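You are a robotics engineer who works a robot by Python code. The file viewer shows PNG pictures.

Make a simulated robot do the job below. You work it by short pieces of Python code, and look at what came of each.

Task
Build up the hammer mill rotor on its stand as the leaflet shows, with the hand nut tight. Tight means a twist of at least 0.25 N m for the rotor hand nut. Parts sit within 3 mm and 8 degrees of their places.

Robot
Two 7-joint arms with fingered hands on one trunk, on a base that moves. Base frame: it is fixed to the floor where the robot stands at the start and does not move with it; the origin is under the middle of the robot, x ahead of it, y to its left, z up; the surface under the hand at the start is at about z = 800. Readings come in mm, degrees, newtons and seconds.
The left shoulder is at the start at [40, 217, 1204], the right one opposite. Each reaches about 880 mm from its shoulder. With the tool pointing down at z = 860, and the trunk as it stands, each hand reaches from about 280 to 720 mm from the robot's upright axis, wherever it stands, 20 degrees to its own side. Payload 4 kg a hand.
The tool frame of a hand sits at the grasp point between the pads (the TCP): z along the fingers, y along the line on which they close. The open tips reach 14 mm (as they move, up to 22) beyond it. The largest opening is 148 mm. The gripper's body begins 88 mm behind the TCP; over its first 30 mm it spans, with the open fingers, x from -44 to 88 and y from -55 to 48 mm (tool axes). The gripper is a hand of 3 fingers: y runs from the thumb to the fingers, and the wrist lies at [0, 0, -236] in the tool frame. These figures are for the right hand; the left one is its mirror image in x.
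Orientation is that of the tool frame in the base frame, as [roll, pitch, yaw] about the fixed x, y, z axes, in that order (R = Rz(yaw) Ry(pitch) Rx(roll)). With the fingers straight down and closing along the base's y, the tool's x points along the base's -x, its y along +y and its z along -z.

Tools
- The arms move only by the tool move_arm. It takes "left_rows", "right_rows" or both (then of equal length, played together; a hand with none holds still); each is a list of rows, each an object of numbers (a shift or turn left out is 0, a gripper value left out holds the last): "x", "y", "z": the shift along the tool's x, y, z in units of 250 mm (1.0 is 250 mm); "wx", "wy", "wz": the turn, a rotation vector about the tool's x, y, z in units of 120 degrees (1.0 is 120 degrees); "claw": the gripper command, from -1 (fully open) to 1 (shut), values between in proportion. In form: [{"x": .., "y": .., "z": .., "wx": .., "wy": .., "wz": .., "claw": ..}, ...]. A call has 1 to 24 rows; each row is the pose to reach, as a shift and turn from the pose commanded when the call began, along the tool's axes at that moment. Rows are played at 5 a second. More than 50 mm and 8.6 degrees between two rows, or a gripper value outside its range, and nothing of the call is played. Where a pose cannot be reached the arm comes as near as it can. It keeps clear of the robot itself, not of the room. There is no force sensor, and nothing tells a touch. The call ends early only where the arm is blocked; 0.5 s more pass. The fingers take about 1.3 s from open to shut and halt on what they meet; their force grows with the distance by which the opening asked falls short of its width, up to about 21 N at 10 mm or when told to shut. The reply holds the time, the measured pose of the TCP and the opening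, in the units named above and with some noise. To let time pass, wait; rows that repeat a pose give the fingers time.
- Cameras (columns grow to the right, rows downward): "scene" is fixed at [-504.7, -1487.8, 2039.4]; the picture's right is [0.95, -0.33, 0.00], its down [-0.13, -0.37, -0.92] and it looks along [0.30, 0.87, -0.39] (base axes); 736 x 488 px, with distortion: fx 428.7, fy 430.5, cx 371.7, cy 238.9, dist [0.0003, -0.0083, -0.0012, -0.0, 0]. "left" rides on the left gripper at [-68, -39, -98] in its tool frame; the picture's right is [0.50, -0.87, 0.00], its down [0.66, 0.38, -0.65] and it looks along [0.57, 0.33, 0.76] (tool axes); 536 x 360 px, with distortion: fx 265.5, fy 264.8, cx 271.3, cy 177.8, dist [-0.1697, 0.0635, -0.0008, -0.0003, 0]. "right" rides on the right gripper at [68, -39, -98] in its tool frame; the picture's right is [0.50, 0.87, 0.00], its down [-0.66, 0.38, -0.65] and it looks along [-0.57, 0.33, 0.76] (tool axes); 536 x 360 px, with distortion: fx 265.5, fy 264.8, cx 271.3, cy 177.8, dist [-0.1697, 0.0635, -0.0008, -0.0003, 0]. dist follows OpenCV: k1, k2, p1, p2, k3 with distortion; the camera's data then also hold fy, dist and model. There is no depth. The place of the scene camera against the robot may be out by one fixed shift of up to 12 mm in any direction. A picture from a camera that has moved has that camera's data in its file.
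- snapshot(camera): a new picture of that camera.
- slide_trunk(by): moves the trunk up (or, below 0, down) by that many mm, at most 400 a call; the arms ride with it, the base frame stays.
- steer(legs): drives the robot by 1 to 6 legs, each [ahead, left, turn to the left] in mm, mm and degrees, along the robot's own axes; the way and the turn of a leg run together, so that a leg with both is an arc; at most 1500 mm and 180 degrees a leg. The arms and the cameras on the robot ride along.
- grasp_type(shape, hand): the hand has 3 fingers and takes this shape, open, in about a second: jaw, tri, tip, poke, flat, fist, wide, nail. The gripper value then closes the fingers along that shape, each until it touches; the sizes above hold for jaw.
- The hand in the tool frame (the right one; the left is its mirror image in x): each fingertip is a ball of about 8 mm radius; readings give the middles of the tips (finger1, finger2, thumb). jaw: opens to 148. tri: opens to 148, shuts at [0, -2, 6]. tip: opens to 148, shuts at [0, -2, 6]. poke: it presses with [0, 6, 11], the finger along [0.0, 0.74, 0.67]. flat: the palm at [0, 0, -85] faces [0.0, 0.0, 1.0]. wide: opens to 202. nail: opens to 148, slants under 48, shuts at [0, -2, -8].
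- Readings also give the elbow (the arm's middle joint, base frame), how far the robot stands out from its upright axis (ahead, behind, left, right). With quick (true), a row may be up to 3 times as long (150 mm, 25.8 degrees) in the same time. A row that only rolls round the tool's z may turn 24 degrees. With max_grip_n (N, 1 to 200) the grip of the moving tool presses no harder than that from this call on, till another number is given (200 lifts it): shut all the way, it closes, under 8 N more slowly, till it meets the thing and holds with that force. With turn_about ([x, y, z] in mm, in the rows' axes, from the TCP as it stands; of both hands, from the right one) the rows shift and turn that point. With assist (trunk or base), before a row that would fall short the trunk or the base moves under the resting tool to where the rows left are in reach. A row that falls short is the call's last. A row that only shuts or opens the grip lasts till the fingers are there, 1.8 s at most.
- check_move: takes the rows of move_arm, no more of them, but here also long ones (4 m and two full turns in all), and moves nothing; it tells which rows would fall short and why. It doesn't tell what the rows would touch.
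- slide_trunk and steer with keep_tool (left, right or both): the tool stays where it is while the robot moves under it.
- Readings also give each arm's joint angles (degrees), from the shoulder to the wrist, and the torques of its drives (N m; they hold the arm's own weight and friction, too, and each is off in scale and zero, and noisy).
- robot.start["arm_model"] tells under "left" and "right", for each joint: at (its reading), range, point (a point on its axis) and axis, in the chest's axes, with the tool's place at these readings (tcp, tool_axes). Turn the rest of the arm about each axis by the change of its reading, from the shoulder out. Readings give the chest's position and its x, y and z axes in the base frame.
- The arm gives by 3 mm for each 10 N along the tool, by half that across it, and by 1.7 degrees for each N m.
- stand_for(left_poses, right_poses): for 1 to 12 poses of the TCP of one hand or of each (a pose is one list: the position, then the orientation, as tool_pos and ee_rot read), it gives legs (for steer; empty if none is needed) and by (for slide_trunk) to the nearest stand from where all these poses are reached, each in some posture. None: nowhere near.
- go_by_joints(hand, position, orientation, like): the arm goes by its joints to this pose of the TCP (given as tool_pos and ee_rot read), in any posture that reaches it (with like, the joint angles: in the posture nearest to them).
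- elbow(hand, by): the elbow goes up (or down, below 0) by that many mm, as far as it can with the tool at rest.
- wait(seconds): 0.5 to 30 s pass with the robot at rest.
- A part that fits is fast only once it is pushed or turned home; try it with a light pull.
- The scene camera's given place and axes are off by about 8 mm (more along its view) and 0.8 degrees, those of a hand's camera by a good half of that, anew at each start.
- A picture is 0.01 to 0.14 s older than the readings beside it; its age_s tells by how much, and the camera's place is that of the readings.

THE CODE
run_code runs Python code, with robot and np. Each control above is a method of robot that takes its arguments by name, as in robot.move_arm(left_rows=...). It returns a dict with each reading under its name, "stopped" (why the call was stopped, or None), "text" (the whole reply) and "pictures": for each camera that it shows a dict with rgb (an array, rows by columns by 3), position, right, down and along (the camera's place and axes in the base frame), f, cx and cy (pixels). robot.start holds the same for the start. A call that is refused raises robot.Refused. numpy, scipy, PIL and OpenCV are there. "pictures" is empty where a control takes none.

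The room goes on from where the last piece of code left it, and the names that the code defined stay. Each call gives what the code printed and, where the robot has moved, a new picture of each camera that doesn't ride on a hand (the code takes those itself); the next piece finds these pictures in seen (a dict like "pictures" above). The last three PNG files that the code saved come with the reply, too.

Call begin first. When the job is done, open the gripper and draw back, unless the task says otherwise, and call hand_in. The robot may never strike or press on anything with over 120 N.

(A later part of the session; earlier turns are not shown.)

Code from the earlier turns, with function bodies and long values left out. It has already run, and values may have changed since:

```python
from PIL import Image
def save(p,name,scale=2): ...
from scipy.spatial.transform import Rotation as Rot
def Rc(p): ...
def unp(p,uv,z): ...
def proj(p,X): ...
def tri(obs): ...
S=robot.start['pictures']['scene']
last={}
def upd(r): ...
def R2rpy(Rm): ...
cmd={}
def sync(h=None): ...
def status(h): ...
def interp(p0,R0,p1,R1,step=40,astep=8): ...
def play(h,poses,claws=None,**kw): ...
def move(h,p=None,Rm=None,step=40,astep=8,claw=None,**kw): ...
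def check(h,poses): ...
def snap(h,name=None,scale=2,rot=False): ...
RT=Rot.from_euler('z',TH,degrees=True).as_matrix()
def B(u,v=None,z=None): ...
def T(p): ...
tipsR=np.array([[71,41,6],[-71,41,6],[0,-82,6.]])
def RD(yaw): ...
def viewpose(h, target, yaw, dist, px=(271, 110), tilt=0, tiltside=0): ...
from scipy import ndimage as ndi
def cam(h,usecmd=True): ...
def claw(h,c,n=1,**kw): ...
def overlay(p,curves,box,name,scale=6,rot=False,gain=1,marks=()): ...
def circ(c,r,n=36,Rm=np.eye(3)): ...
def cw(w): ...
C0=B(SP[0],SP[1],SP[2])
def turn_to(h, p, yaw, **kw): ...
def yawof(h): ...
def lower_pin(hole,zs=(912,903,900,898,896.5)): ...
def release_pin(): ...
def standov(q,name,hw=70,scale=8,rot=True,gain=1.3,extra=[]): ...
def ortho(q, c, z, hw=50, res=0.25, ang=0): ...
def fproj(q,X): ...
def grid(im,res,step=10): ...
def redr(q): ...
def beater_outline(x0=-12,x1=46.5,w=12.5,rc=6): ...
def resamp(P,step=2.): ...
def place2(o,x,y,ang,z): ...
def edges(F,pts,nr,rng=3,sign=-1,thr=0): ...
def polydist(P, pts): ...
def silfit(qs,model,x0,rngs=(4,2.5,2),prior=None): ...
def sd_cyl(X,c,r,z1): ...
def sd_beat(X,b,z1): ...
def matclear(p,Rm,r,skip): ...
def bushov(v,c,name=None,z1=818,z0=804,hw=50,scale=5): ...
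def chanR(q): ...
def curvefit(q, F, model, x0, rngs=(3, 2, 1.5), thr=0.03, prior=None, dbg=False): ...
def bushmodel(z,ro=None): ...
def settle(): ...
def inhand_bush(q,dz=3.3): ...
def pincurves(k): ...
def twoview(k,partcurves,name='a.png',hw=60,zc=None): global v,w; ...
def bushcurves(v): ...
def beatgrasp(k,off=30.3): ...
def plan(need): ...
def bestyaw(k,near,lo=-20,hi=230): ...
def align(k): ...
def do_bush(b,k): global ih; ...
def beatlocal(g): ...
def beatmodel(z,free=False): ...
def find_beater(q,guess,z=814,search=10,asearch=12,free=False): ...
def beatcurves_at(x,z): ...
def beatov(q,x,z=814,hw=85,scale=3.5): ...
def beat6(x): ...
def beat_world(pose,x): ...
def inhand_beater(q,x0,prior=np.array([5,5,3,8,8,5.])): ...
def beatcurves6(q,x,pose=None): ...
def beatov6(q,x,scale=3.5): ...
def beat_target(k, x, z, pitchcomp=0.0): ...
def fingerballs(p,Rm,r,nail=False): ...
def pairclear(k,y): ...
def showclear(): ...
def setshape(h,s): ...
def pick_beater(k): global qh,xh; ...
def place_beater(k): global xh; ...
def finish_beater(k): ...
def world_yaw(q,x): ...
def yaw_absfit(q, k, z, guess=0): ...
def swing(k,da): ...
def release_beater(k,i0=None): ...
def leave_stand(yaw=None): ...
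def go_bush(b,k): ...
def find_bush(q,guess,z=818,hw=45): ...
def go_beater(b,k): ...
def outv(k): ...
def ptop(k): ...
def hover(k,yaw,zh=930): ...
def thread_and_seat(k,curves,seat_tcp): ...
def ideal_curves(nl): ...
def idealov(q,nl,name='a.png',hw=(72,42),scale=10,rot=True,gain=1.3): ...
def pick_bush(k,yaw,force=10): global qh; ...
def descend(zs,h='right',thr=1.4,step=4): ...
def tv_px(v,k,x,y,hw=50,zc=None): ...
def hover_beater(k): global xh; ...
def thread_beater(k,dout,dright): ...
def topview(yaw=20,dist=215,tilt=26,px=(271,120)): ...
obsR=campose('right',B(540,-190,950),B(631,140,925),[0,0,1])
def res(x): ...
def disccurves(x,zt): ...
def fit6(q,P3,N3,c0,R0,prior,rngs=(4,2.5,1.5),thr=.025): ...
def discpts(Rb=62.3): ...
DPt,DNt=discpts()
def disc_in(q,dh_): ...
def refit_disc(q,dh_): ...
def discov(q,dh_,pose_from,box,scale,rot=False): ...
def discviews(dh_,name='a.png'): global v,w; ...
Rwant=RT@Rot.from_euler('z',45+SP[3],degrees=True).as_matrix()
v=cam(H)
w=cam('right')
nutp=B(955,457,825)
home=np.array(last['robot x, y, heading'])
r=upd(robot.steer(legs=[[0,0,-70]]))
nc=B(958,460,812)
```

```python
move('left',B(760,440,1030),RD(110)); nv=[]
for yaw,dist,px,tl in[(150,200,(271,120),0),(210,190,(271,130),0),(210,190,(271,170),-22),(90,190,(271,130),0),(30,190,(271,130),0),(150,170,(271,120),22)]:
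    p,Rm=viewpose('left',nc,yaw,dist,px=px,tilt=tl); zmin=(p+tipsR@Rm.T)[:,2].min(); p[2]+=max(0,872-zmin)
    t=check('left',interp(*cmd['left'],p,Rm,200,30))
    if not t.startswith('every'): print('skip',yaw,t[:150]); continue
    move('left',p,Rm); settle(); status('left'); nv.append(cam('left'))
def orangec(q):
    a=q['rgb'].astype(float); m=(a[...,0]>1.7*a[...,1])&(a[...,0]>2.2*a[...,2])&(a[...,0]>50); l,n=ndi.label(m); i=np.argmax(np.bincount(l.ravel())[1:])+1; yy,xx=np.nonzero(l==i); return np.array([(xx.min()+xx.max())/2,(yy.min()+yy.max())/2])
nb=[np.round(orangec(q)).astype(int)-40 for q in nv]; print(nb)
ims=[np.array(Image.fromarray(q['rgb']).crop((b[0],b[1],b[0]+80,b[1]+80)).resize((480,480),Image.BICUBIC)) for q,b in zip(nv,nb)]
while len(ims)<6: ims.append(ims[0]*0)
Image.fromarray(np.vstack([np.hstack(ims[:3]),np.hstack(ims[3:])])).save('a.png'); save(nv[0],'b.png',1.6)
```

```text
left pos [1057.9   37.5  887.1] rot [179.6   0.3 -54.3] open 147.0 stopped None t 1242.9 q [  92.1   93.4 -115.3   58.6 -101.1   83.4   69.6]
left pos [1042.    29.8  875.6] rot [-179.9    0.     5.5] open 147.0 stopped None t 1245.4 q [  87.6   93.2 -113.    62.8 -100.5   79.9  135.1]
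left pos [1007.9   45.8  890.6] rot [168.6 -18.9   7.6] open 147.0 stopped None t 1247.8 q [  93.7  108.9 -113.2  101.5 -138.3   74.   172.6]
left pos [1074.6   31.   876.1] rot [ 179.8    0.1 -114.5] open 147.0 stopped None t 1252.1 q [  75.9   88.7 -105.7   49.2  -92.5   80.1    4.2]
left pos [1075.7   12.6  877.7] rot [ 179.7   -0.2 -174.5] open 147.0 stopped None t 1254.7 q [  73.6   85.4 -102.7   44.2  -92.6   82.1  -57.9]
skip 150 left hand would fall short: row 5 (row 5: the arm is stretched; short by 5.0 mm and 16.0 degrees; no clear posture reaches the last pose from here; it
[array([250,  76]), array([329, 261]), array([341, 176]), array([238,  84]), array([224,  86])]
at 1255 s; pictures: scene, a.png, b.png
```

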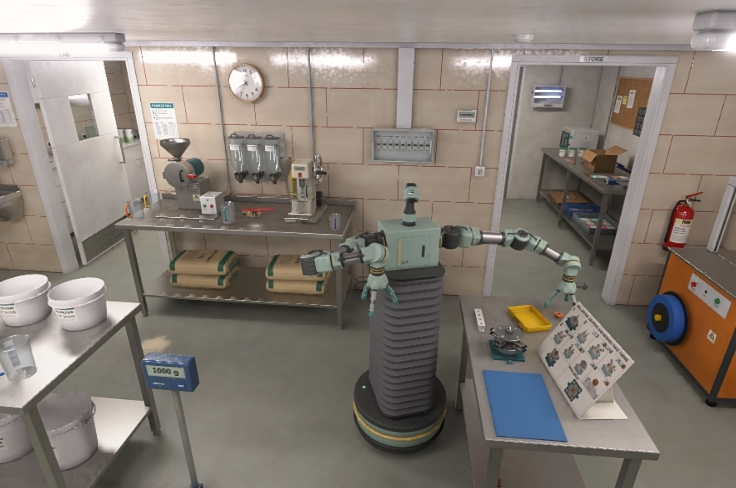

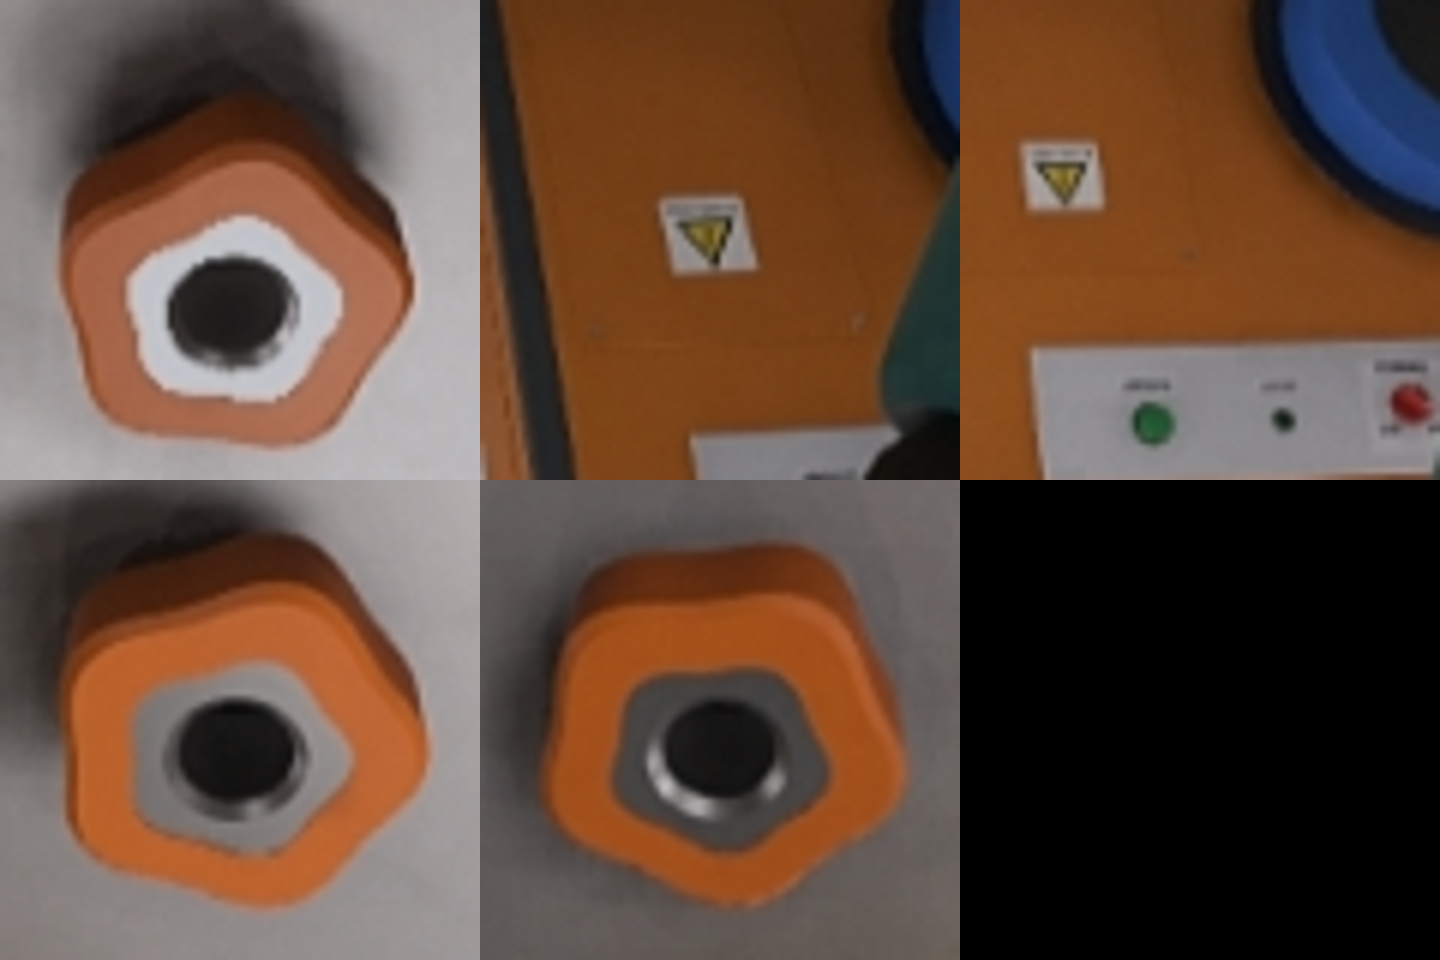

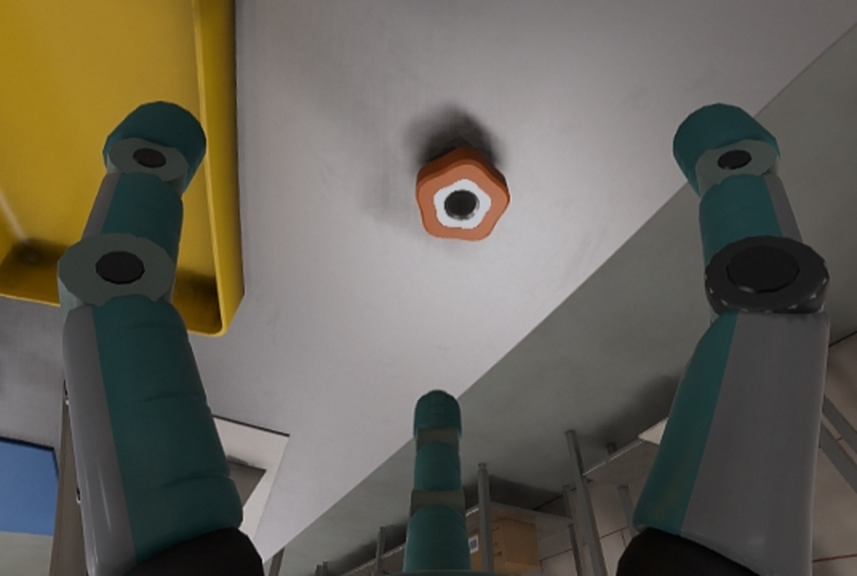

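```python
def npx(i,x,y): return nb[i]+(np.array([x%480,y%480])+.5)/6-.5
Xn,e=tri([(nv[0],npx(0,233,312)),(nv[3],npx(3,237,759)),(nv[4],npx(4,717,759))]); print(T(Xn),e)
for i,pts_ in((0,[(247,143),(412,277),(300,447),(110,428),(66,255)]),(3,[(300,585),(428,765),(270,905),(78,838),(85,650)]),(4,[(825,600),(904,780),(738,905),(546,800),(590,612)])):
    d=T(np.array([unp(nv[i],npx(i,*xy),Xn[2]-1) for xy in pts_]))-T(Xn); print(np.hypot(d[:,0],d[:,1]),np.degrees(np.arctan2(d[:,1],d[:,0]))%72)
def nutline(c,ph,r0=19.3,a=1.4,n=80,Rm=RT):
    t=np.linspace(0,2*np.pi,n,endpoint=False); r=r0+a*np.cos(5*(t-np.radians(ph))); return c+np.c_[r*np.cos(t),r*np.sin(t),0*t]@Rm.T
ims=[]
for i in(1,2):
    c=np.round(proj(nv[i],Xn)).astype(int); ims.append(overlay(nv[i],[circ(Xn,6,20),circ(np.r_[Xn[:2],800],12,30),circ(Xn-[0,0,14],20,40)],(c[0]-45,c[1]-55,c[0]+45,c[1]+35),None,7,gain=1.4))
Image.fromarray(np.hstack(ims)).save('a.png')
```

```text
[962.52 464.39 823.28] [array([-0.4,  1. ]), array([-1.1,  0.2]), array([-0.6, -1.1])]
[21.71 21.62 21.4  21.83 20.58] [45.06 43.87 38.29 43.09 44.16]
[21.68 22.06 21.14 20.67 20.22] [40.96 39.1  37.2  38.2  37.9 ]
[21.93 22.03 22.35 20.79 21.2 ] [38.18 42.74 42.04 37.48 36.91]
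at 1255 s; pictures: a.png
```

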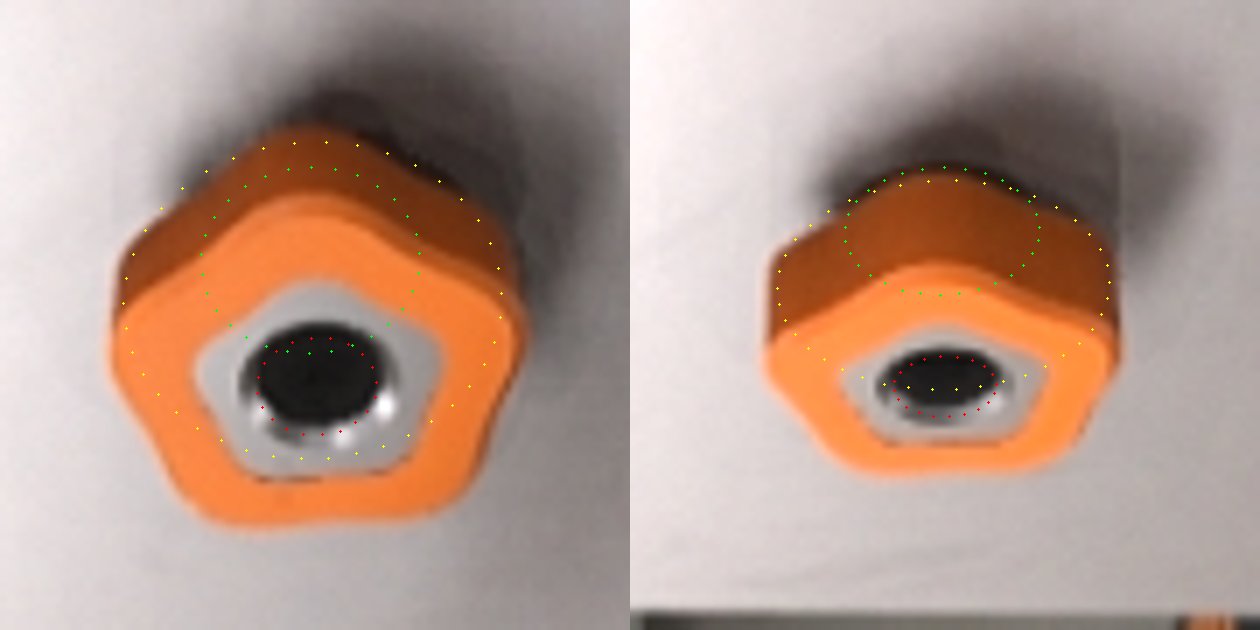

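```python
def nutpts():
    t=np.linspace(0,2*np.pi,90,endpoint=False); Ps=[];Ns=[]
    for r0,a,z in((NG[0],NG[1],NG[2]),(NG[3],NG[4],0)):
        r=r0+a*np.cos(5*t); dr=-5*a*np.sin(5*t); P_=np.c_[r*np.cos(t),r*np.sin(t),0*t+z]; tn=np.c_[dr*np.cos(t)-r*np.sin(t),dr*np.sin(t)+r*np.cos(t)]; n=np.c_[tn[:,1],-tn[:,0],0*t]; Ps.append(P_); Ns.append(n/np.linalg.norm(n,axis=1,keepdims=True))
    return Ps,Ns
NG=[20.15,1.85,-1.5,11.8,1.1]
def orange(q):
    a=ndi.gaussian_filter(q['rgb'].astype(float),(.6,.6,0)); return (a[...,0]-a[...,2])/(a.sum(2)+15)
def fit_nut(q,c0,ph0,R0=RT,free=False):
    # inner border of the orange top: steel insert against plastic
    F=orange(q); t=np.linspace(0,2*np.pi,90,endpoint=False)
    def model(x):
        r0,a=(x[3],x[4]) if free else NG[3:5]
        r=r0+a*np.cos(5*t); dr=-5*a*np.sin(5*t); tt=t+np.radians(x[2]); P_=np.c_[r*np.cos(tt),r*np.sin(tt),0*t]; n=-np.c_[dr*np.sin(tt)+r*np.cos(tt),-(dr*np.cos(tt)-r*np.sin(tt)),0*t]
        return c0+B(x[0],x[1],0)+P_@R0.T,(n/np.linalg.norm(n,axis=1,keepdims=True))@R0.T
    best=None
    for dp in(0,-24,24):
        x,fr=curvefit(q,F,model,np.r_[0,0,ph0+dp,NG[3:5]] if free else np.r_[0,0,ph0+dp],rngs=(6,4,3,2,1.5),thr=.02)
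        if best is None or fr>best[1]+.03: best=(x,fr)
    return best
for q in nv: print(fit_nut(q,Xn,40,free=True))
```

```text
(array([ 0.02,  0.4 , 41.14, 12.46,  0.74]), np.float64(1.0))
(array([ 0.01,  0.24, 40.54, 12.07,  0.76]), np.float64(1.0))
(array([ 0.33, -0.11, 41.3 , 11.82,  0.69]), np.float64(1.0))
(array([ 0.48, -0.4 , 40.94, 12.13,  0.77]), np.float64(1.0))
(array([-0.96, -0.49, 41.04, 11.63,  0.73]), np.float64(1.0))
at 1255 s; pictures: none, as the robot has not moved
```

```python
NG[3:5]=[12.0,.74]; H='left'
yaw=41+36+216-150; f2=B(np.cos(np.radians(yaw+150)),np.sin(np.radians(yaw+150)),0)
turn_to(H,np.r_[Xn[:2],885],yaw,claw=cw(56)); move(H,np.r_[Xn[:2]-1.9*f2[:2],848],step=15); settle()
def nutov(q,c,ph,R0=RT,hw=65,scale=4):
    cc=np.round(proj(q,c)).astype(int); return overlay(q,[nutline(c,ph,12,.74,50,R0),nutline(c-R0[:,2]*1.5,ph,20.15,1.85,70,R0),circ(c,6,20,R0)],(cc[0]-hw,cc[1]-hw,cc[0]+hw,cc[1]+hw),None,scale)
q=cam(H); x,fr=fit_nut(q,Xn,41); print(x,fr); Xn2=Xn+B(x[0],x[1],0); err=q['tool'][0]-cmd[H][0]; i0=nutov(q,Xn2,x[2])
if fr>.8 and np.hypot(x[0],x[1])<3:
    move(H,np.r_[Xn2[:2]-1.9*f2[:2]-.7*err[:2],830],step=6); print(descend([826,823,821],h=H))
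    q1=cam(H); x1,fr=fit_nut(q1,Xn,41); print(x1,fr,T(q1['tool'][0])); i1=nutov(q1,Xn+B(x1[0],x1[1],0),x1[2])
    claw(H,cw(45)); claw(H,1,max_grip_n=12); settle(); q2=cam(H); print(last['left_opening'],last['left_fingertips'],T(q2['tool'][0]),fit_nut(q2,Xn,41))
    move(H,cmd[H][0]+[0,0,20],step=5); settle(); qh=cam(H); c0=Xn+qh['tool'][0]-q2['tool'][0]; x2,fr=fit_nut(qh,c0,41); print(x2,fr,last['left_opening']); cn=c0+B(x2[0],x2[1],0)
    tp,Rt=qh['tool']; nh=Rt.T@(cn-tp); print(nh)
    Image.fromarray(np.hstack([i0,i1,nutov(qh,cn,x2[2])])).save('a.png')
```

```text
[-0.36  0.12 40.91] 1.0
(826.0 -2.6 0.0) (823.0 -3.0 -0.2) (821.0 -2.4 -0.1) 
None
[-0.15 -1.44 40.93] 1.0 [960.86 464.63 818.65]
37.7 [[-22.0, 13.3, 6.2], [23.3, 12.7, 6.3], [-1.0, -25.3, 5.0]] [960.9  464.53 818.4 ] (array([-0.42, -0.9 , 40.87]), np.float64(1.0))
[-0.04 -1.01 41.4 ] 1.0 37.9
[ 1.94 -0.04 -4.88]
at 1269 s; pictures: scene, a.png
```

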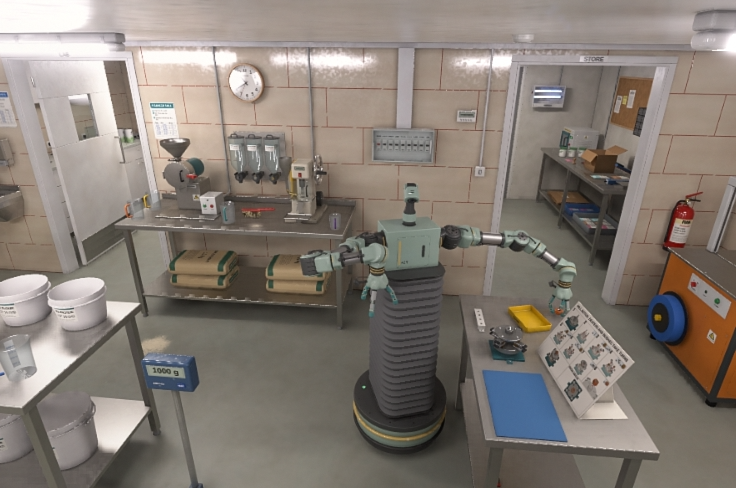

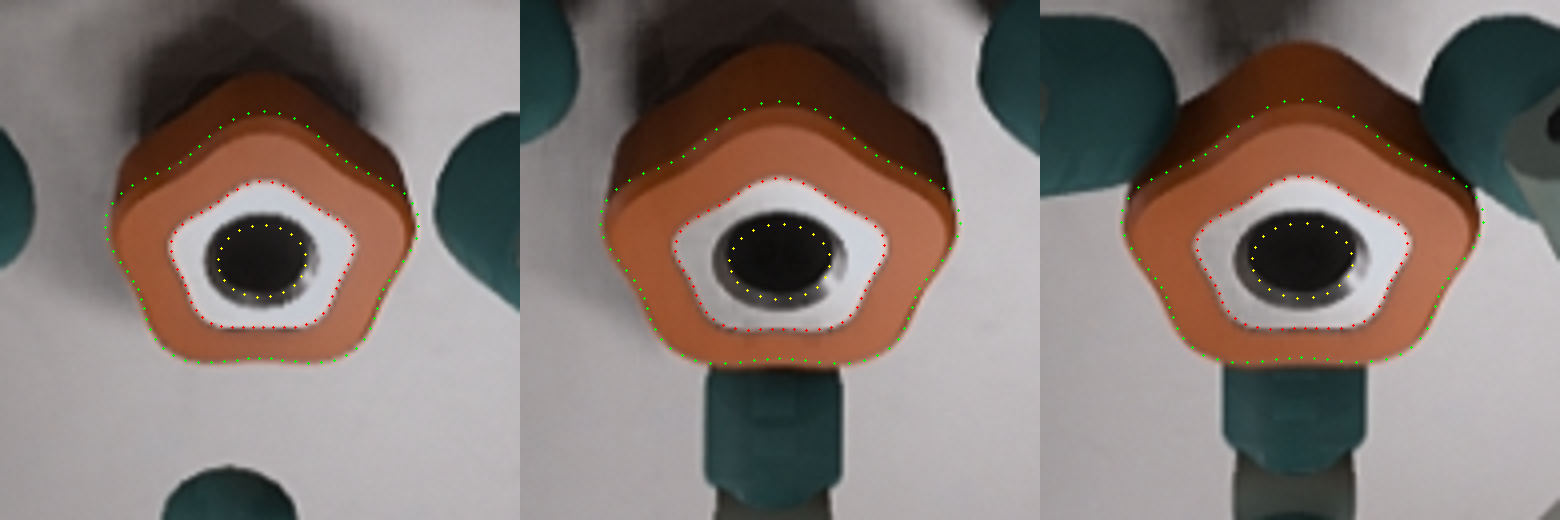

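```python
move(H,np.r_[cmd[H][0][:2],950],step=25); turn_to(H,B(760,440,1040),110,step=30); turn_to(H,B(560,250,1078),70,step=30); status(H)
r=upd(robot.steer(legs=[[0,0,70.3]])); print(r['stopped'],T(np.r_[r['robot x, y, heading'][:2],0]),r['robot x, y, heading'])
xy=np.array(r['robot x, y, heading'][:2]); hd=np.radians(r['robot x, y, heading'][2]); d=home[:2]-xy; leg=[float(d@[np.cos(hd),np.sin(hd)]),float(d@[-np.sin(hd),np.cos(hd)]),0]; print(leg)
r=upd(robot.steer(legs=[leg])); print(r['stopped'],T(np.r_[r['robot x, y, heading'][:2],0]),r['robot x, y, heading']); sync(); status('left'); status('right')
```

```text
left pos [ 611.4   -5.4 1077.3] rot [ 180.     0.  -134.4] open 37.8 stopped None t 1276.4 q [  80.    70.   -57.   135.1 -129.2  139.8   63.3]
None [145.6  444.45   0.  ] [316.2, 344.6, -23.7]
[-7.8319641508058035, -335.4380126603729, 0]
None [140.45 108.18   0.  ] [172.6, 40.5, -23.8]
left pos [ 598.6  203.  1077. ] rot [-180.     0.   -63.1] open 37.6 stopped None t 1282.6 q [  80.    70.   -56.9  135.2 -129.2  139.8   63.4]
right pos [ 394.6 -330.  1078.8] rot [ 179.7    0.2 -143.7] open 147.7 stopped None t 1282.6 q [  95.8   57.   -76.6  133.2 -119.2  125.6   63.8]
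at 1283 s; pictures: scene
```

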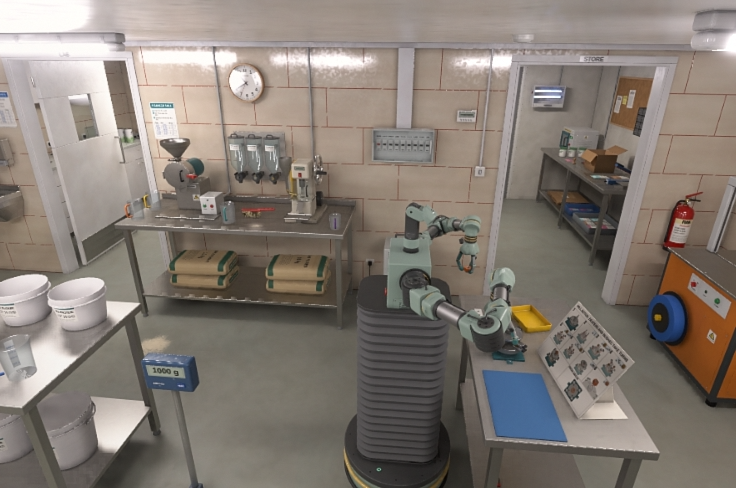

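```python
move('right',*obsR); H='left'
offs=[];fits=[];rots=[]
turn_to(H,B(590,230,1030),170,step=30)
for y,z in((200,1000),(120,995),(40,990),(-40,990),(60,985),(190,985)):
    turn_to(H,np.r_[C0[:2],z],y,step=25); settle(); q=cam(H,False); offs.append(q['tool'][0]-cmd[H][0]); rots.append(Rot.from_matrix(q['tool'][1]@cmd[H][1].T).as_rotvec(degrees=True))
    a=q['rgb'].astype(float); (cd,Rd),x,n=fit6(q,DPt,DNt,np.r_[C0[:2],904],Rwant,np.array([3,3,2,1,1,2.])); fits.append(x); print(y,offs[-1],T(x[:3]),x[3:],n,last['left_joint angles'][6])
print(np.mean(offs,0),np.mean(rots,0),T(np.mean(fits,0)[:3]))
cmd[H]=(cmd[H][0]+np.mean(offs,0),Rot.from_rotvec(np.radians(np.mean(rots,0))).as_matrix()@cmd[H][1])
q=cam(H); tp,Rt=q['tool']; c0=tp+Rt@nh; x,fr=fit_nut(q,c0,41+190-143); print(x,fr)
overlay(q,[np.r_[C0[:2],904]+DPt@Rwant.T,nutline(c0,x[2],12,.74,50)],(130,0,420,260),'a.png',3);
```

```text
200 [-1.4  -0.19  0.31] [ 0.15 -0.11 -0.55] [ 0.08 -0.51  0.22] 194 141.5
120 [ 0.82 -1.26 -0.53] [ 0.63 -0.09 -1.29] [ 0.64  0.41 -0.49] 183 71.2
40 [-0.88 -0.97  0.38] [ 0.1  -0.82  0.1 ] [0.27 0.01 0.1 ] 174 -3.7
-40 [-1.86 -0.44  1.68] [-1.12 -0.62 -0.66] [-1.75 -0.17  0.18] 180 -80.5
60 [-1.24 -1.99  0.53] [-0.36 -1.53 -0.68] [-0.07  0.2   0.28] 185 15.6
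190 [-0.22 -0.99  0.67] [-0.04 -0.71 -0.01] [-0.4   0.25  0.22] 176 134.6
[-0.8  -0.98  0.51] [-0.01  0.03  0.05] [-0.11 -0.64 -0.52]
[-0.47  0.26 86.99] 1.0
at 1307 s; pictures: scene, a.png
```

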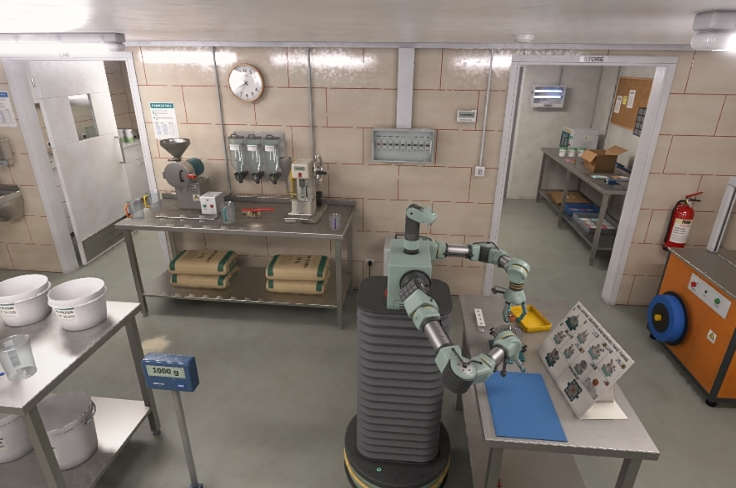

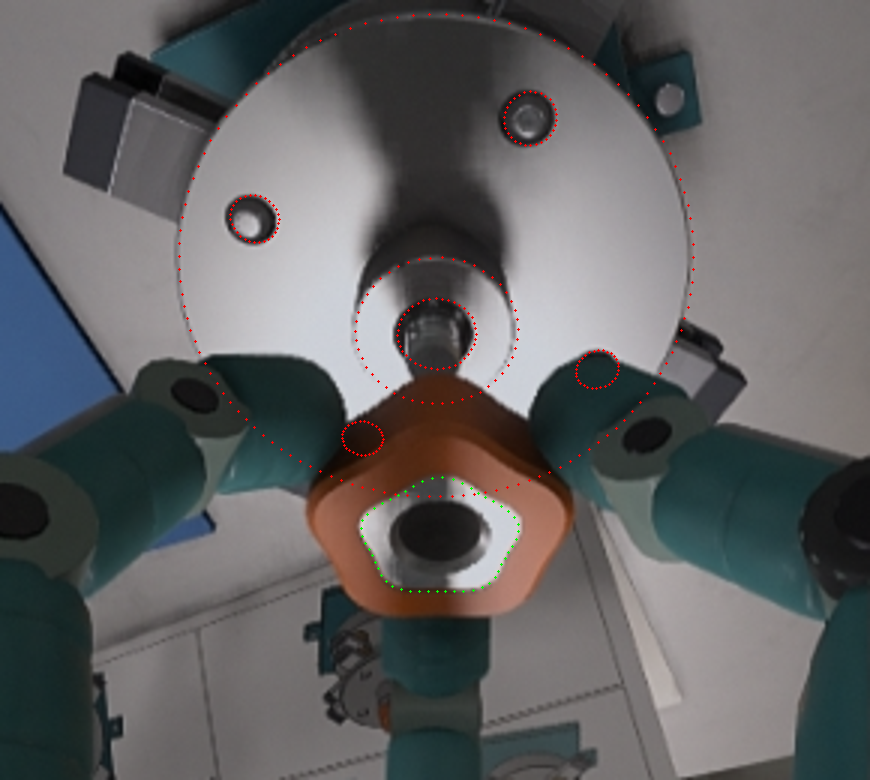

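```python
nh=Rt.T@(c0+B(x[0],x[1],0)-tp); print(nh); NPH=x[2]-190   # lobe heading minus hand yaw
AX=C0+B(0,-.3,0)
def nutpose(yaw,z): Rm=RD(yaw); return np.r_[AX[:2]-(Rm@nh)[:2],z],Rm
move(H,*nutpose(205,975)); move(H,*nutpose(205,960),step=5); settle()
def nutviews(name='a.png'):
    global v,w
    v=cam(H); w=cam('right'); tp,Rt=v['tool']; c=tp+Rt@nh; y=yawof(H)
    cs=[np.vstack([circ(np.r_[AX[:2],938],5.5,20),circ(np.r_[AX[:2],924],18,50)]),np.vstack([nutline(c,y+NPH,12,.74,50),circ(c-[0,0,23.3],12,36)])]
    cw_=np.round(proj(w,np.r_[AX[:2],938])).astype(int)
    Image.fromarray(np.hstack([overlay(v,cs,(205,70,345,220),None,4),overlay(w,cs,(cw_[0]-36,cw_[1]-25,cw_[0]+36,cw_[1]+35),None,10,True,1.2)])).save(name)
nutviews(); print(T(v['tool'][0]+v['tool'][1]@nh)-T(AX))
```

```text
[ 1.52 -0.37 -4.89]
[  0.27  -0.02 113.56]
at 1310 s; pictures: scene, a.png
```

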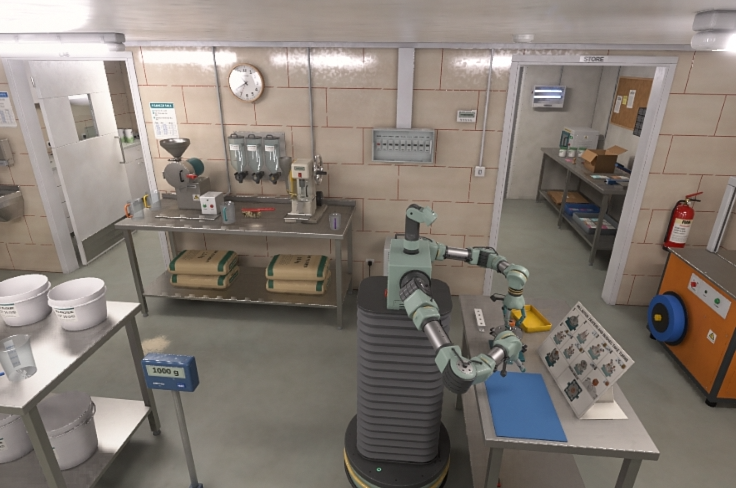

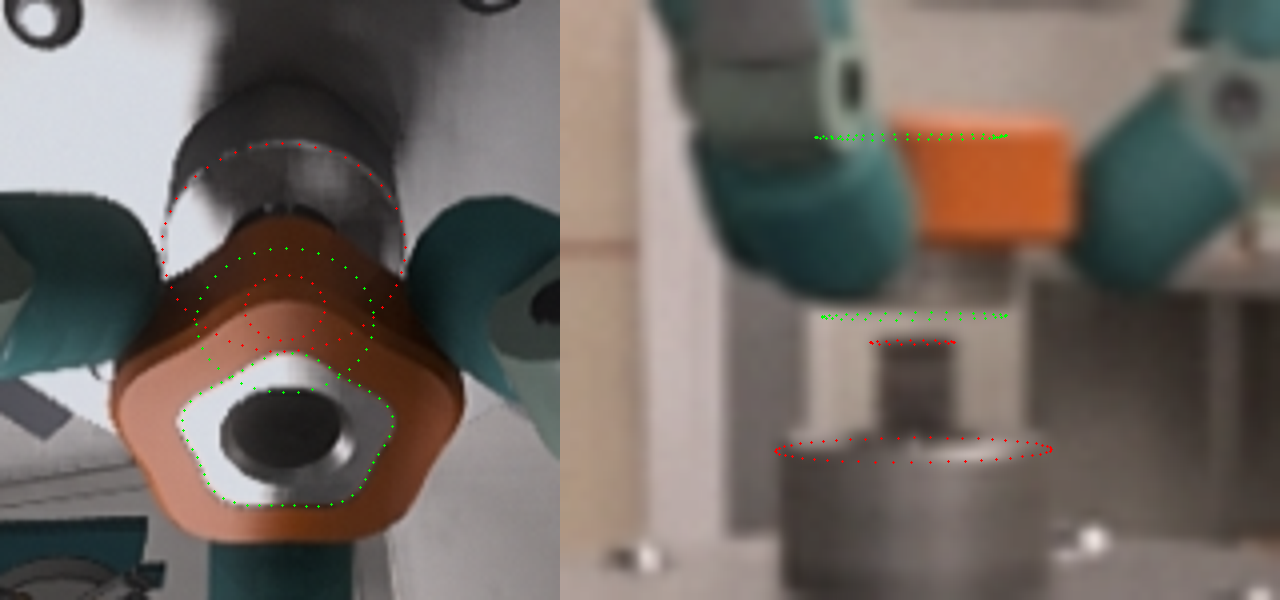

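```python
print(descend([958,956.5,955,954,953,952,951,950,949],h=H,thr=1.6)); nutviews(); print(last['left_joint torques'])
```

```text
(958.0 -0.5 0.0) (956.5 -0.9 0.4) (955.0 0.1 -0.3) (954.0 0.3 -0.1) (953.0 0.7 -0.2) (952.0 0.1 -1.4) (951.0 0.1 -1.3) (950.0 -0.1 -0.8) (949.0 0.9 -0.3) 
None
[17.68, 0.59, 6.23, 2.62, 0.35, 0.82, -0.03]
at 1319 s; pictures: scene, a.png
```

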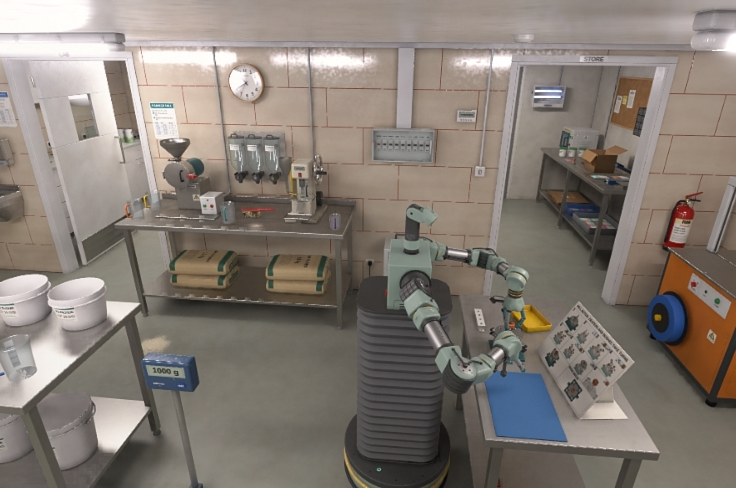

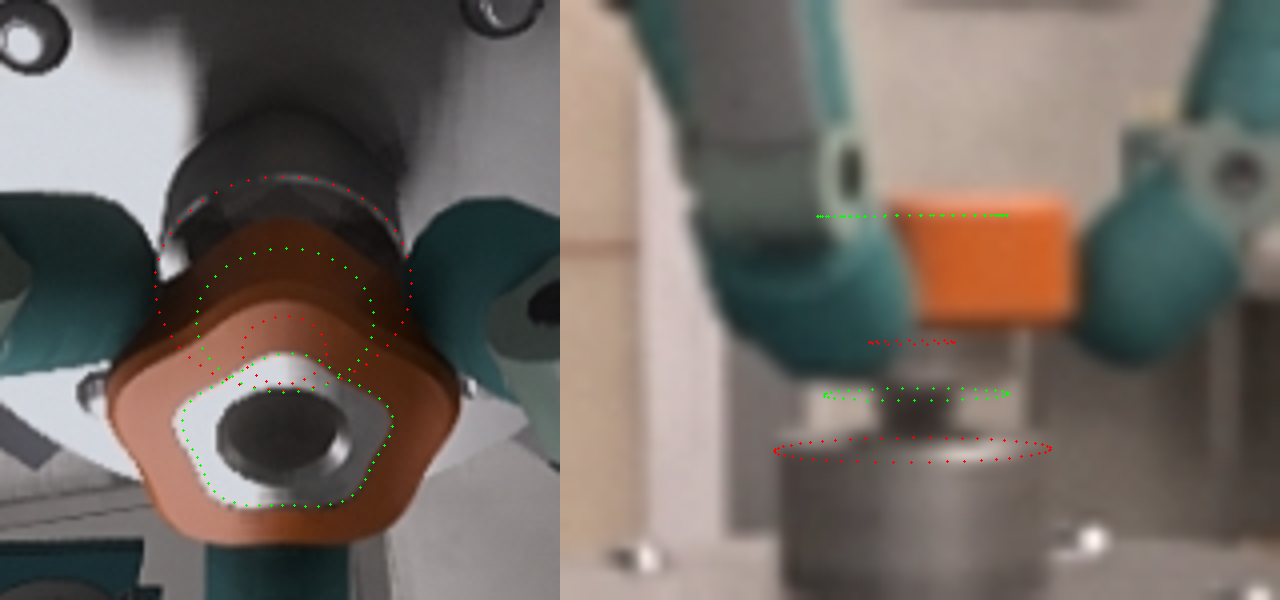

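```python
print(descend([948.5,947.5,946.5,945.5,944.5,943.5],h=H,thr=1.8)); nutviews(); print(last['left_joint torques'],T(cam(H,False)['tool'][0]))
```

```text
(948.5 1.3 0.0) (947.5 2.1 -1.1) (946.5 2.7 -3.1) contact
946.5
[15.08, 0.7, 4.27, 2.54, 0.49, 0.83, 0.0] [630.1  138.25 949.19]
at 1321 s; pictures: scene, a.png
```

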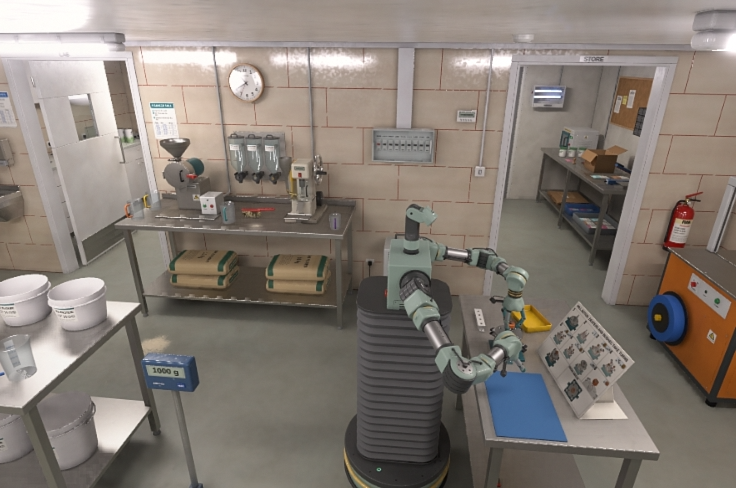

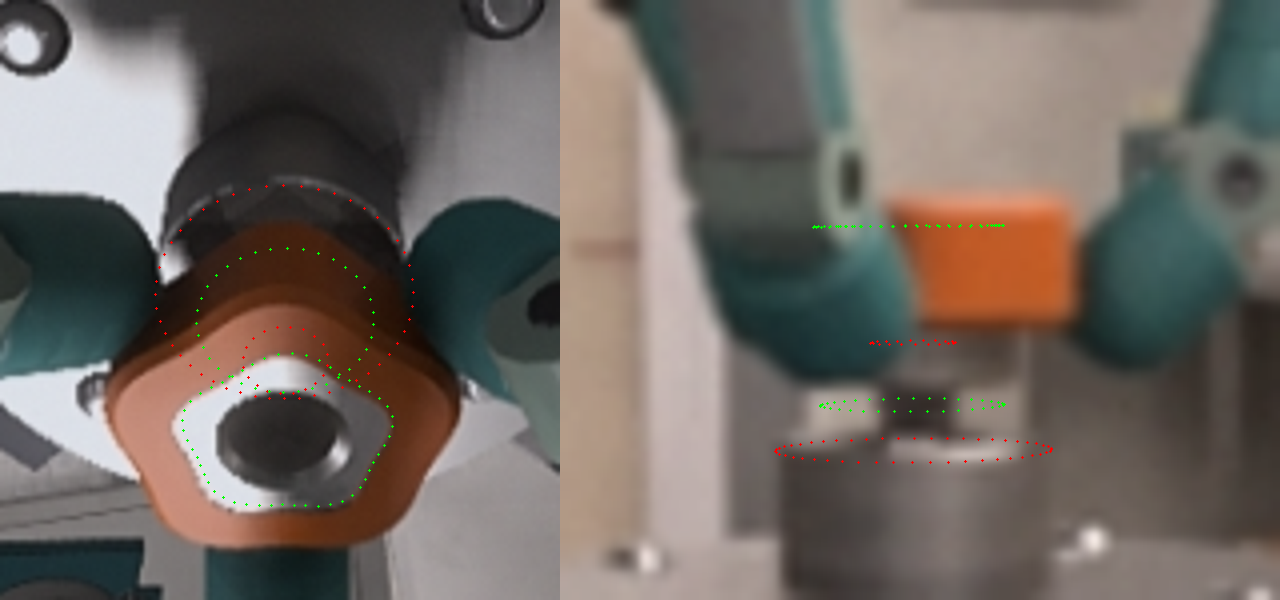

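```python
W0=cam('right')
def nut_z():
    q=dict(W0); q['rgb']=snap('right')['rgb']; a=q['rgb'].astype(float); F=(a[...,0]-a[...,2])/(a.sum(2)+15)
    c=proj(q,np.r_[AX[:2],948]); out=[]
    for x in range(int(c[0])-9,int(c[0])+10):
        y0=int(c[1])-14; col=F[y0:y0+28,x]
        if col.max()<.33: continue
        m=col>.25; i=np.nonzero(m)[0]; lo,hi=i[0],i[-1]
        if lo<1 or hi>26: continue
        e0=lo-(col[lo]-.25)/(col[lo]-col[lo-1]); e1=hi+(col[hi]-.25)/(col[hi]-col[hi+1]); out.append((y0+e0,y0+e1))
    if len(out)<2: return np.nan
    e=np.array(out); L=e[:,1]-e[:,0]; e=e[L>L.max()-1.2]; ym=np.median(e.mean(1))
    return 948+(ym-c[1])/(proj(q,np.r_[AX[:2],949])[1]-c[1])
def spin(y1,z1=None,astep=6):
    y0=yawof(H); z0=cmd[H][0][2]; z1=z0 if z1 is None else z1; n=max(1,int(np.ceil(abs(y1-y0)/astep)))
    return play(H,[nutpose(y0+(y1-y0)*i/n,z0+(z1-z0)*i/n) for i in range(1,n+1)])
def report():
    tq=np.array(last['left_joint torques']); q=cam(H,False); tp,Rt=q['tool']; y=yawof(H); x,fr=fit_nut(q,tp+Rt@nh,y+NPH)
    print('yaw %.0f q7 %.0f z %.1f/%.1f t7 %.2f t13 %.1f nutz %.2f slip %.1f off %s'%(y,last['left_joint angles'][6],cmd[H][0][2],tp[2],tq[6],tq[0]+tq[2],nut_z(),(x[2]-y-NPH+36)%72-36,x[:2])); return tq[6]
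report(); move(H,np.r_[cmd[H][0][:2],947.8]); 
for y in np.arange(205-24,205-145,-24):
    if not spin(y): break
    settle(); t=report()
    if abs(t)>.25: break
nutviews()
```

```text
yaw 205 q7 149 z 946.5/949.2 t7 0.00 t13 19.4 nutz 947.54 slip 0.7 off [ 0.52 -0.63]
yaw 181 q7 128 z 947.8/949.1 t7 -0.05 t13 21.6 nutz 947.67 slip 2.2 off [ 0.48 -0.58]
yaw 157 q7 107 z 947.8/948.2 t7 -0.04 t13 20.7 nutz 947.63 slip 1.6 off [ 0.32 -0.49]
yaw 133 q7 86 z 947.8/948.3 t7 -0.07 t13 20.9 nutz 947.40 slip 1.7 off [ 0.12 -0.79]
yaw 109 q7 63 z 947.8/948.4 t7 -0.03 t13 22.1 nutz 947.67 slip 1.6 off [-0.06 -0.88]
yaw 85 q7 41 z 947.8/947.7 t7 -0.04 t13 21.6 nutz 947.25 slip 1.8 off [-0.13 -0.7 ]
yaw 61 q7 18 z 947.8/947.8 t7 -0.06 t13 23.3 nutz 947.02 slip 1.1 off [-0.28 -0.62]
at 1332 s; pictures: scene, a.png
```

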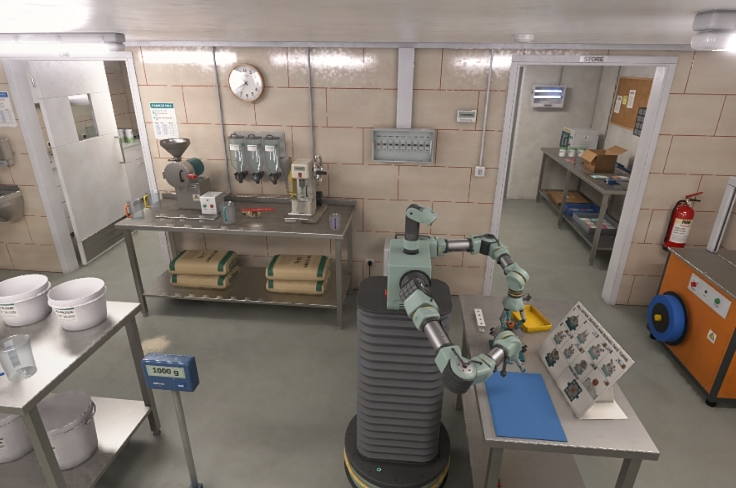

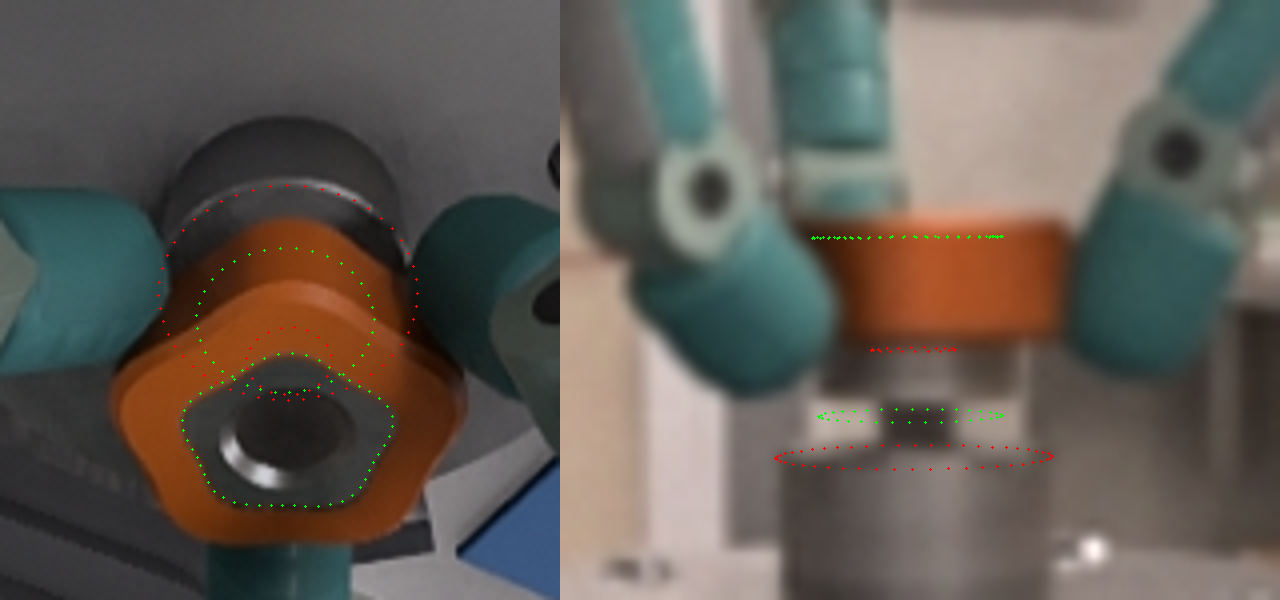

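```python
for y in np.arange(61-24,-84,-24):
    if not spin(y,cmd[H][0][2]-.2): break
    settle(); t=report()
    if abs(t)>.25: break
z0=cmd[H][0][2]; move(H,cmd[H][0]+[0,0,3]); settle(); report(); move(H,np.r_[cmd[H][0][:2],z0+.5]); settle(); report()
```

```text
yaw 37 q7 -5 z 947.6/948.1 t7 -0.05 t13 23.2 nutz 946.79 slip 1.5 off [-0.53 -1.02]
yaw 13 q7 -28 z 947.4/948.1 t7 -0.07 t13 24.1 nutz 946.72 slip 1.2 off [-0.72 -0.39]
yaw -11 q7 -51 z 947.2/948.1 t7 -0.06 t13 23.8 nutz 946.92 slip 1.5 off [-0.72 -0.08]
yaw -35 q7 -74 z 947.0/948.4 t7 -0.02 t13 24.1 nutz 946.57 slip 1.8 off [-0.85  0.45]
yaw -59 q7 -98 z 946.8/947.8 t7 -0.05 t13 22.1 nutz 946.37 slip 1.4 off [-0.65  0.23]
yaw -83 q7 -121 z 946.6/948.0 t7 -0.01 t13 23.0 nutz 946.39 slip 0.8 off [-0.05  0.02]
yaw -83 q7 -121 z 949.6/948.5 t7 -0.02 t13 28.0 nutz 946.47 slip 0.9 off [-0.3  -0.45]
yaw -83 q7 -120 z 947.1/948.4 t7 -0.06 t13 26.6 nutz 946.47 slip 0.8 off [-0.1  -0.07]
at 1346 s; pictures: scene
```

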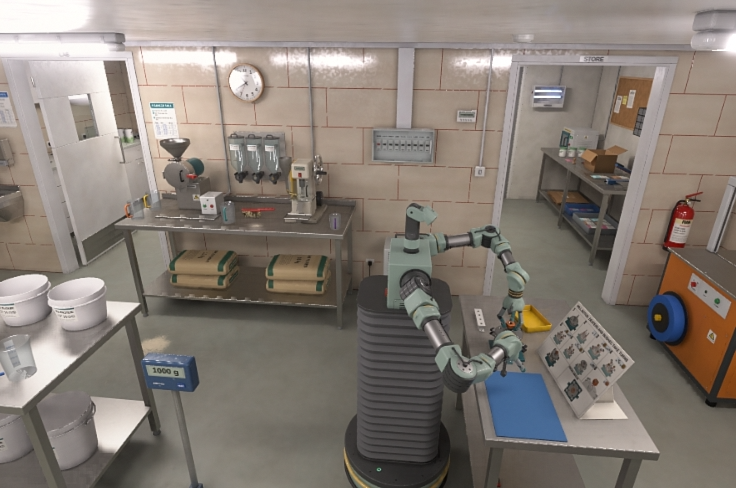

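```python
def regrip(y,z,force=12):
    claw(H,cw(46)); claw(H,cw(58)); spin(y,z,astep=8); settle()
    q=cam(H); tp,Rt=q['tool']; x,fr=fit_nut(q,np.r_[AX[:2],tp[2]+4.9],y+NPH); d=(x[2]-y-NPH+36)%72-36; print('regrip: lobe off %.1f'%d,x[:2],fr)
    if abs(d)>4: spin(y+d if y+d<222 else y+d-72); settle()
    claw(H,cw(45)); claw(H,1,max_grip_n=force); settle()
def stroke(chunk=36,stopz=941.7,yend=-83):
    y=yawof(H)
    while y>yend+1:
        d=min(chunk,y-yend); y-=d
        if not spin(y,cmd[H][0][2]-1.7*d/360): return 'stopped'
        settle(); t=last['left_joint torques'][6]; nz=nut_z()
        if abs(t)>.17: report(); return 'torque'
        if nz<stopz: report(); return 'near'
    report(); return 'end'
for i in range(4):
    regrip(205,nut_z()+1.4); r=stroke(); print(r)
    if r!='end': break
nutviews()
```

```text
regrip: lobe off 0.5 [ 1.79 -1.1 ] 1.0
yaw -83 q7 -121 z 946.5/946.1 t7 -0.04 t13 24.5 nutz 945.02 slip 0.7 off [0.53 0.43]
end
regrip: lobe off 1.0 [-0.43 -0.68] 1.0
yaw -83 q7 -120 z 945.1/946.0 t7 -0.04 t13 23.5 nutz 943.06 slip 1.4 off [ 0.75 -0.18]
end
regrip: lobe off 1.1 [ 1.58 -0.2 ] 1.0
yaw -83 q7 -121 z 943.1/942.6 t7 -0.03 t13 25.5 nutz 941.47 slip 1.7 off [0.47 0.89]
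near
at 1440 s; pictures: scene, a.png
```

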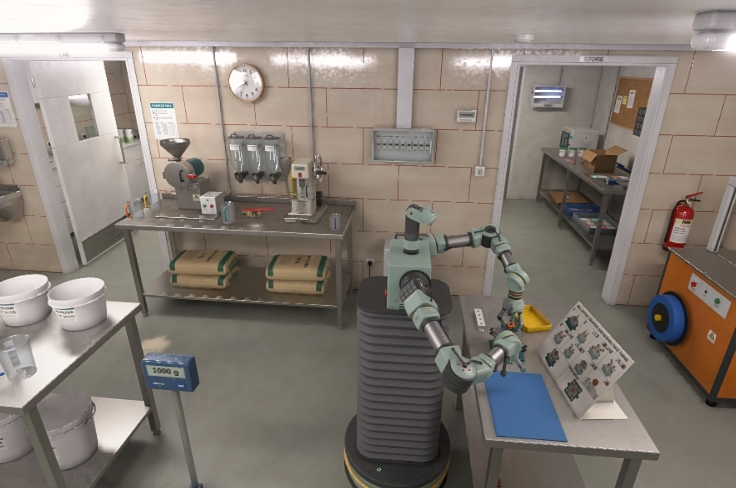

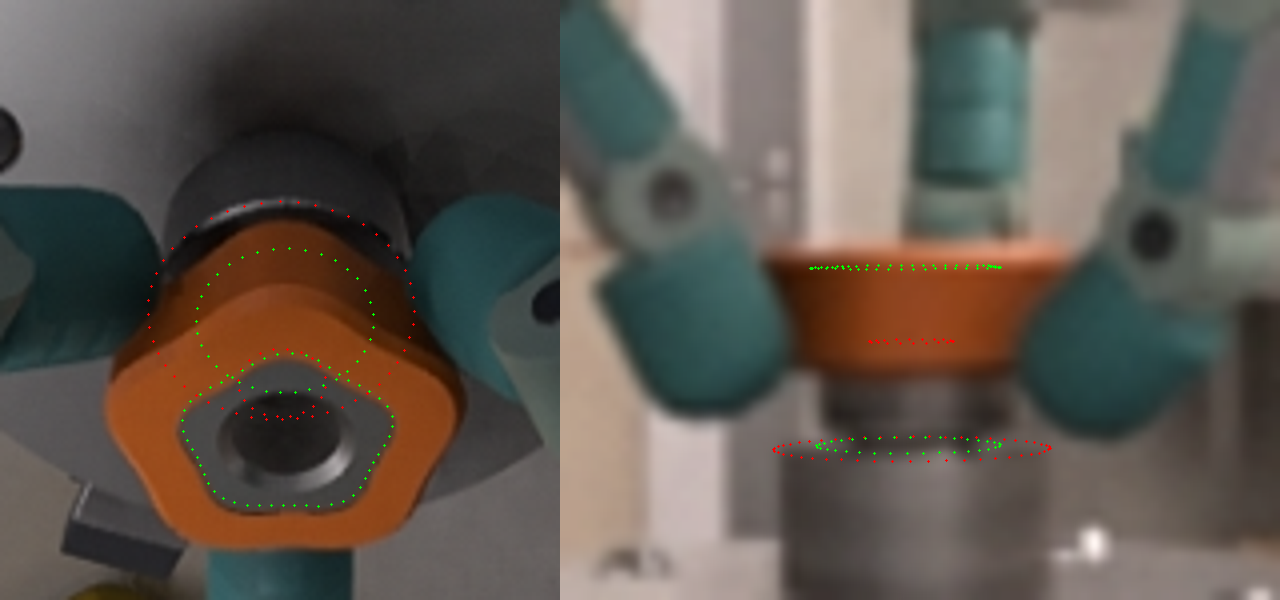

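```python
def fine(yend=-83,chunk=9,lim=.17):
    y=yawof(H); log=[]
    while y>yend+1:
        d=min(chunk,y-yend); y-=d
        if not spin(y,cmd[H][0][2]-2*d/360,astep=5): return 'stopped'
        t=last['left_joint torques'][6]; log.append(t)
        if abs(t)>lim: print(log); report(); return 'torque'
    print(log); report(); return 'end'
for i in range(2):
    regrip(205,nut_z()+1.2,force=18); r=fine(); print(r)
    if r!='end': break
nutviews()
```

```text
regrip: lobe off 1.3 [2.51 0.14] 1.0
[-0.09, -0.08, -0.08, -0.08, -0.06, -0.02, -0.08, -0.11, -0.08, -0.1, -0.1, -0.07, -0.07, -0.09, -0.05, -0.05, -0.1, -0.1, -0.09, -0.06, -0.13, -0.01, -0.1, -0.06, -0.12, -0.1, -0.09, -0.16, 0.01, -0.15, -0.06, -0.04]
yaw -83 q7 -120 z 941.1/941.0 t7 -0.04 t13 27.4 nutz 940.36 slip 3.9 off [1.37 1.22]
end
regrip: lobe off 3.4 [-0.06 -0.38] 1.0
[-0.15, -0.14, -0.24]
yaw 178 q7 129 z 941.4/942.1 t7 -0.24 t13 24.2 nutz 940.46 slip 7.8 off [ 0.78 -0.85]
torque
at 1499 s; pictures: scene, a.png
```

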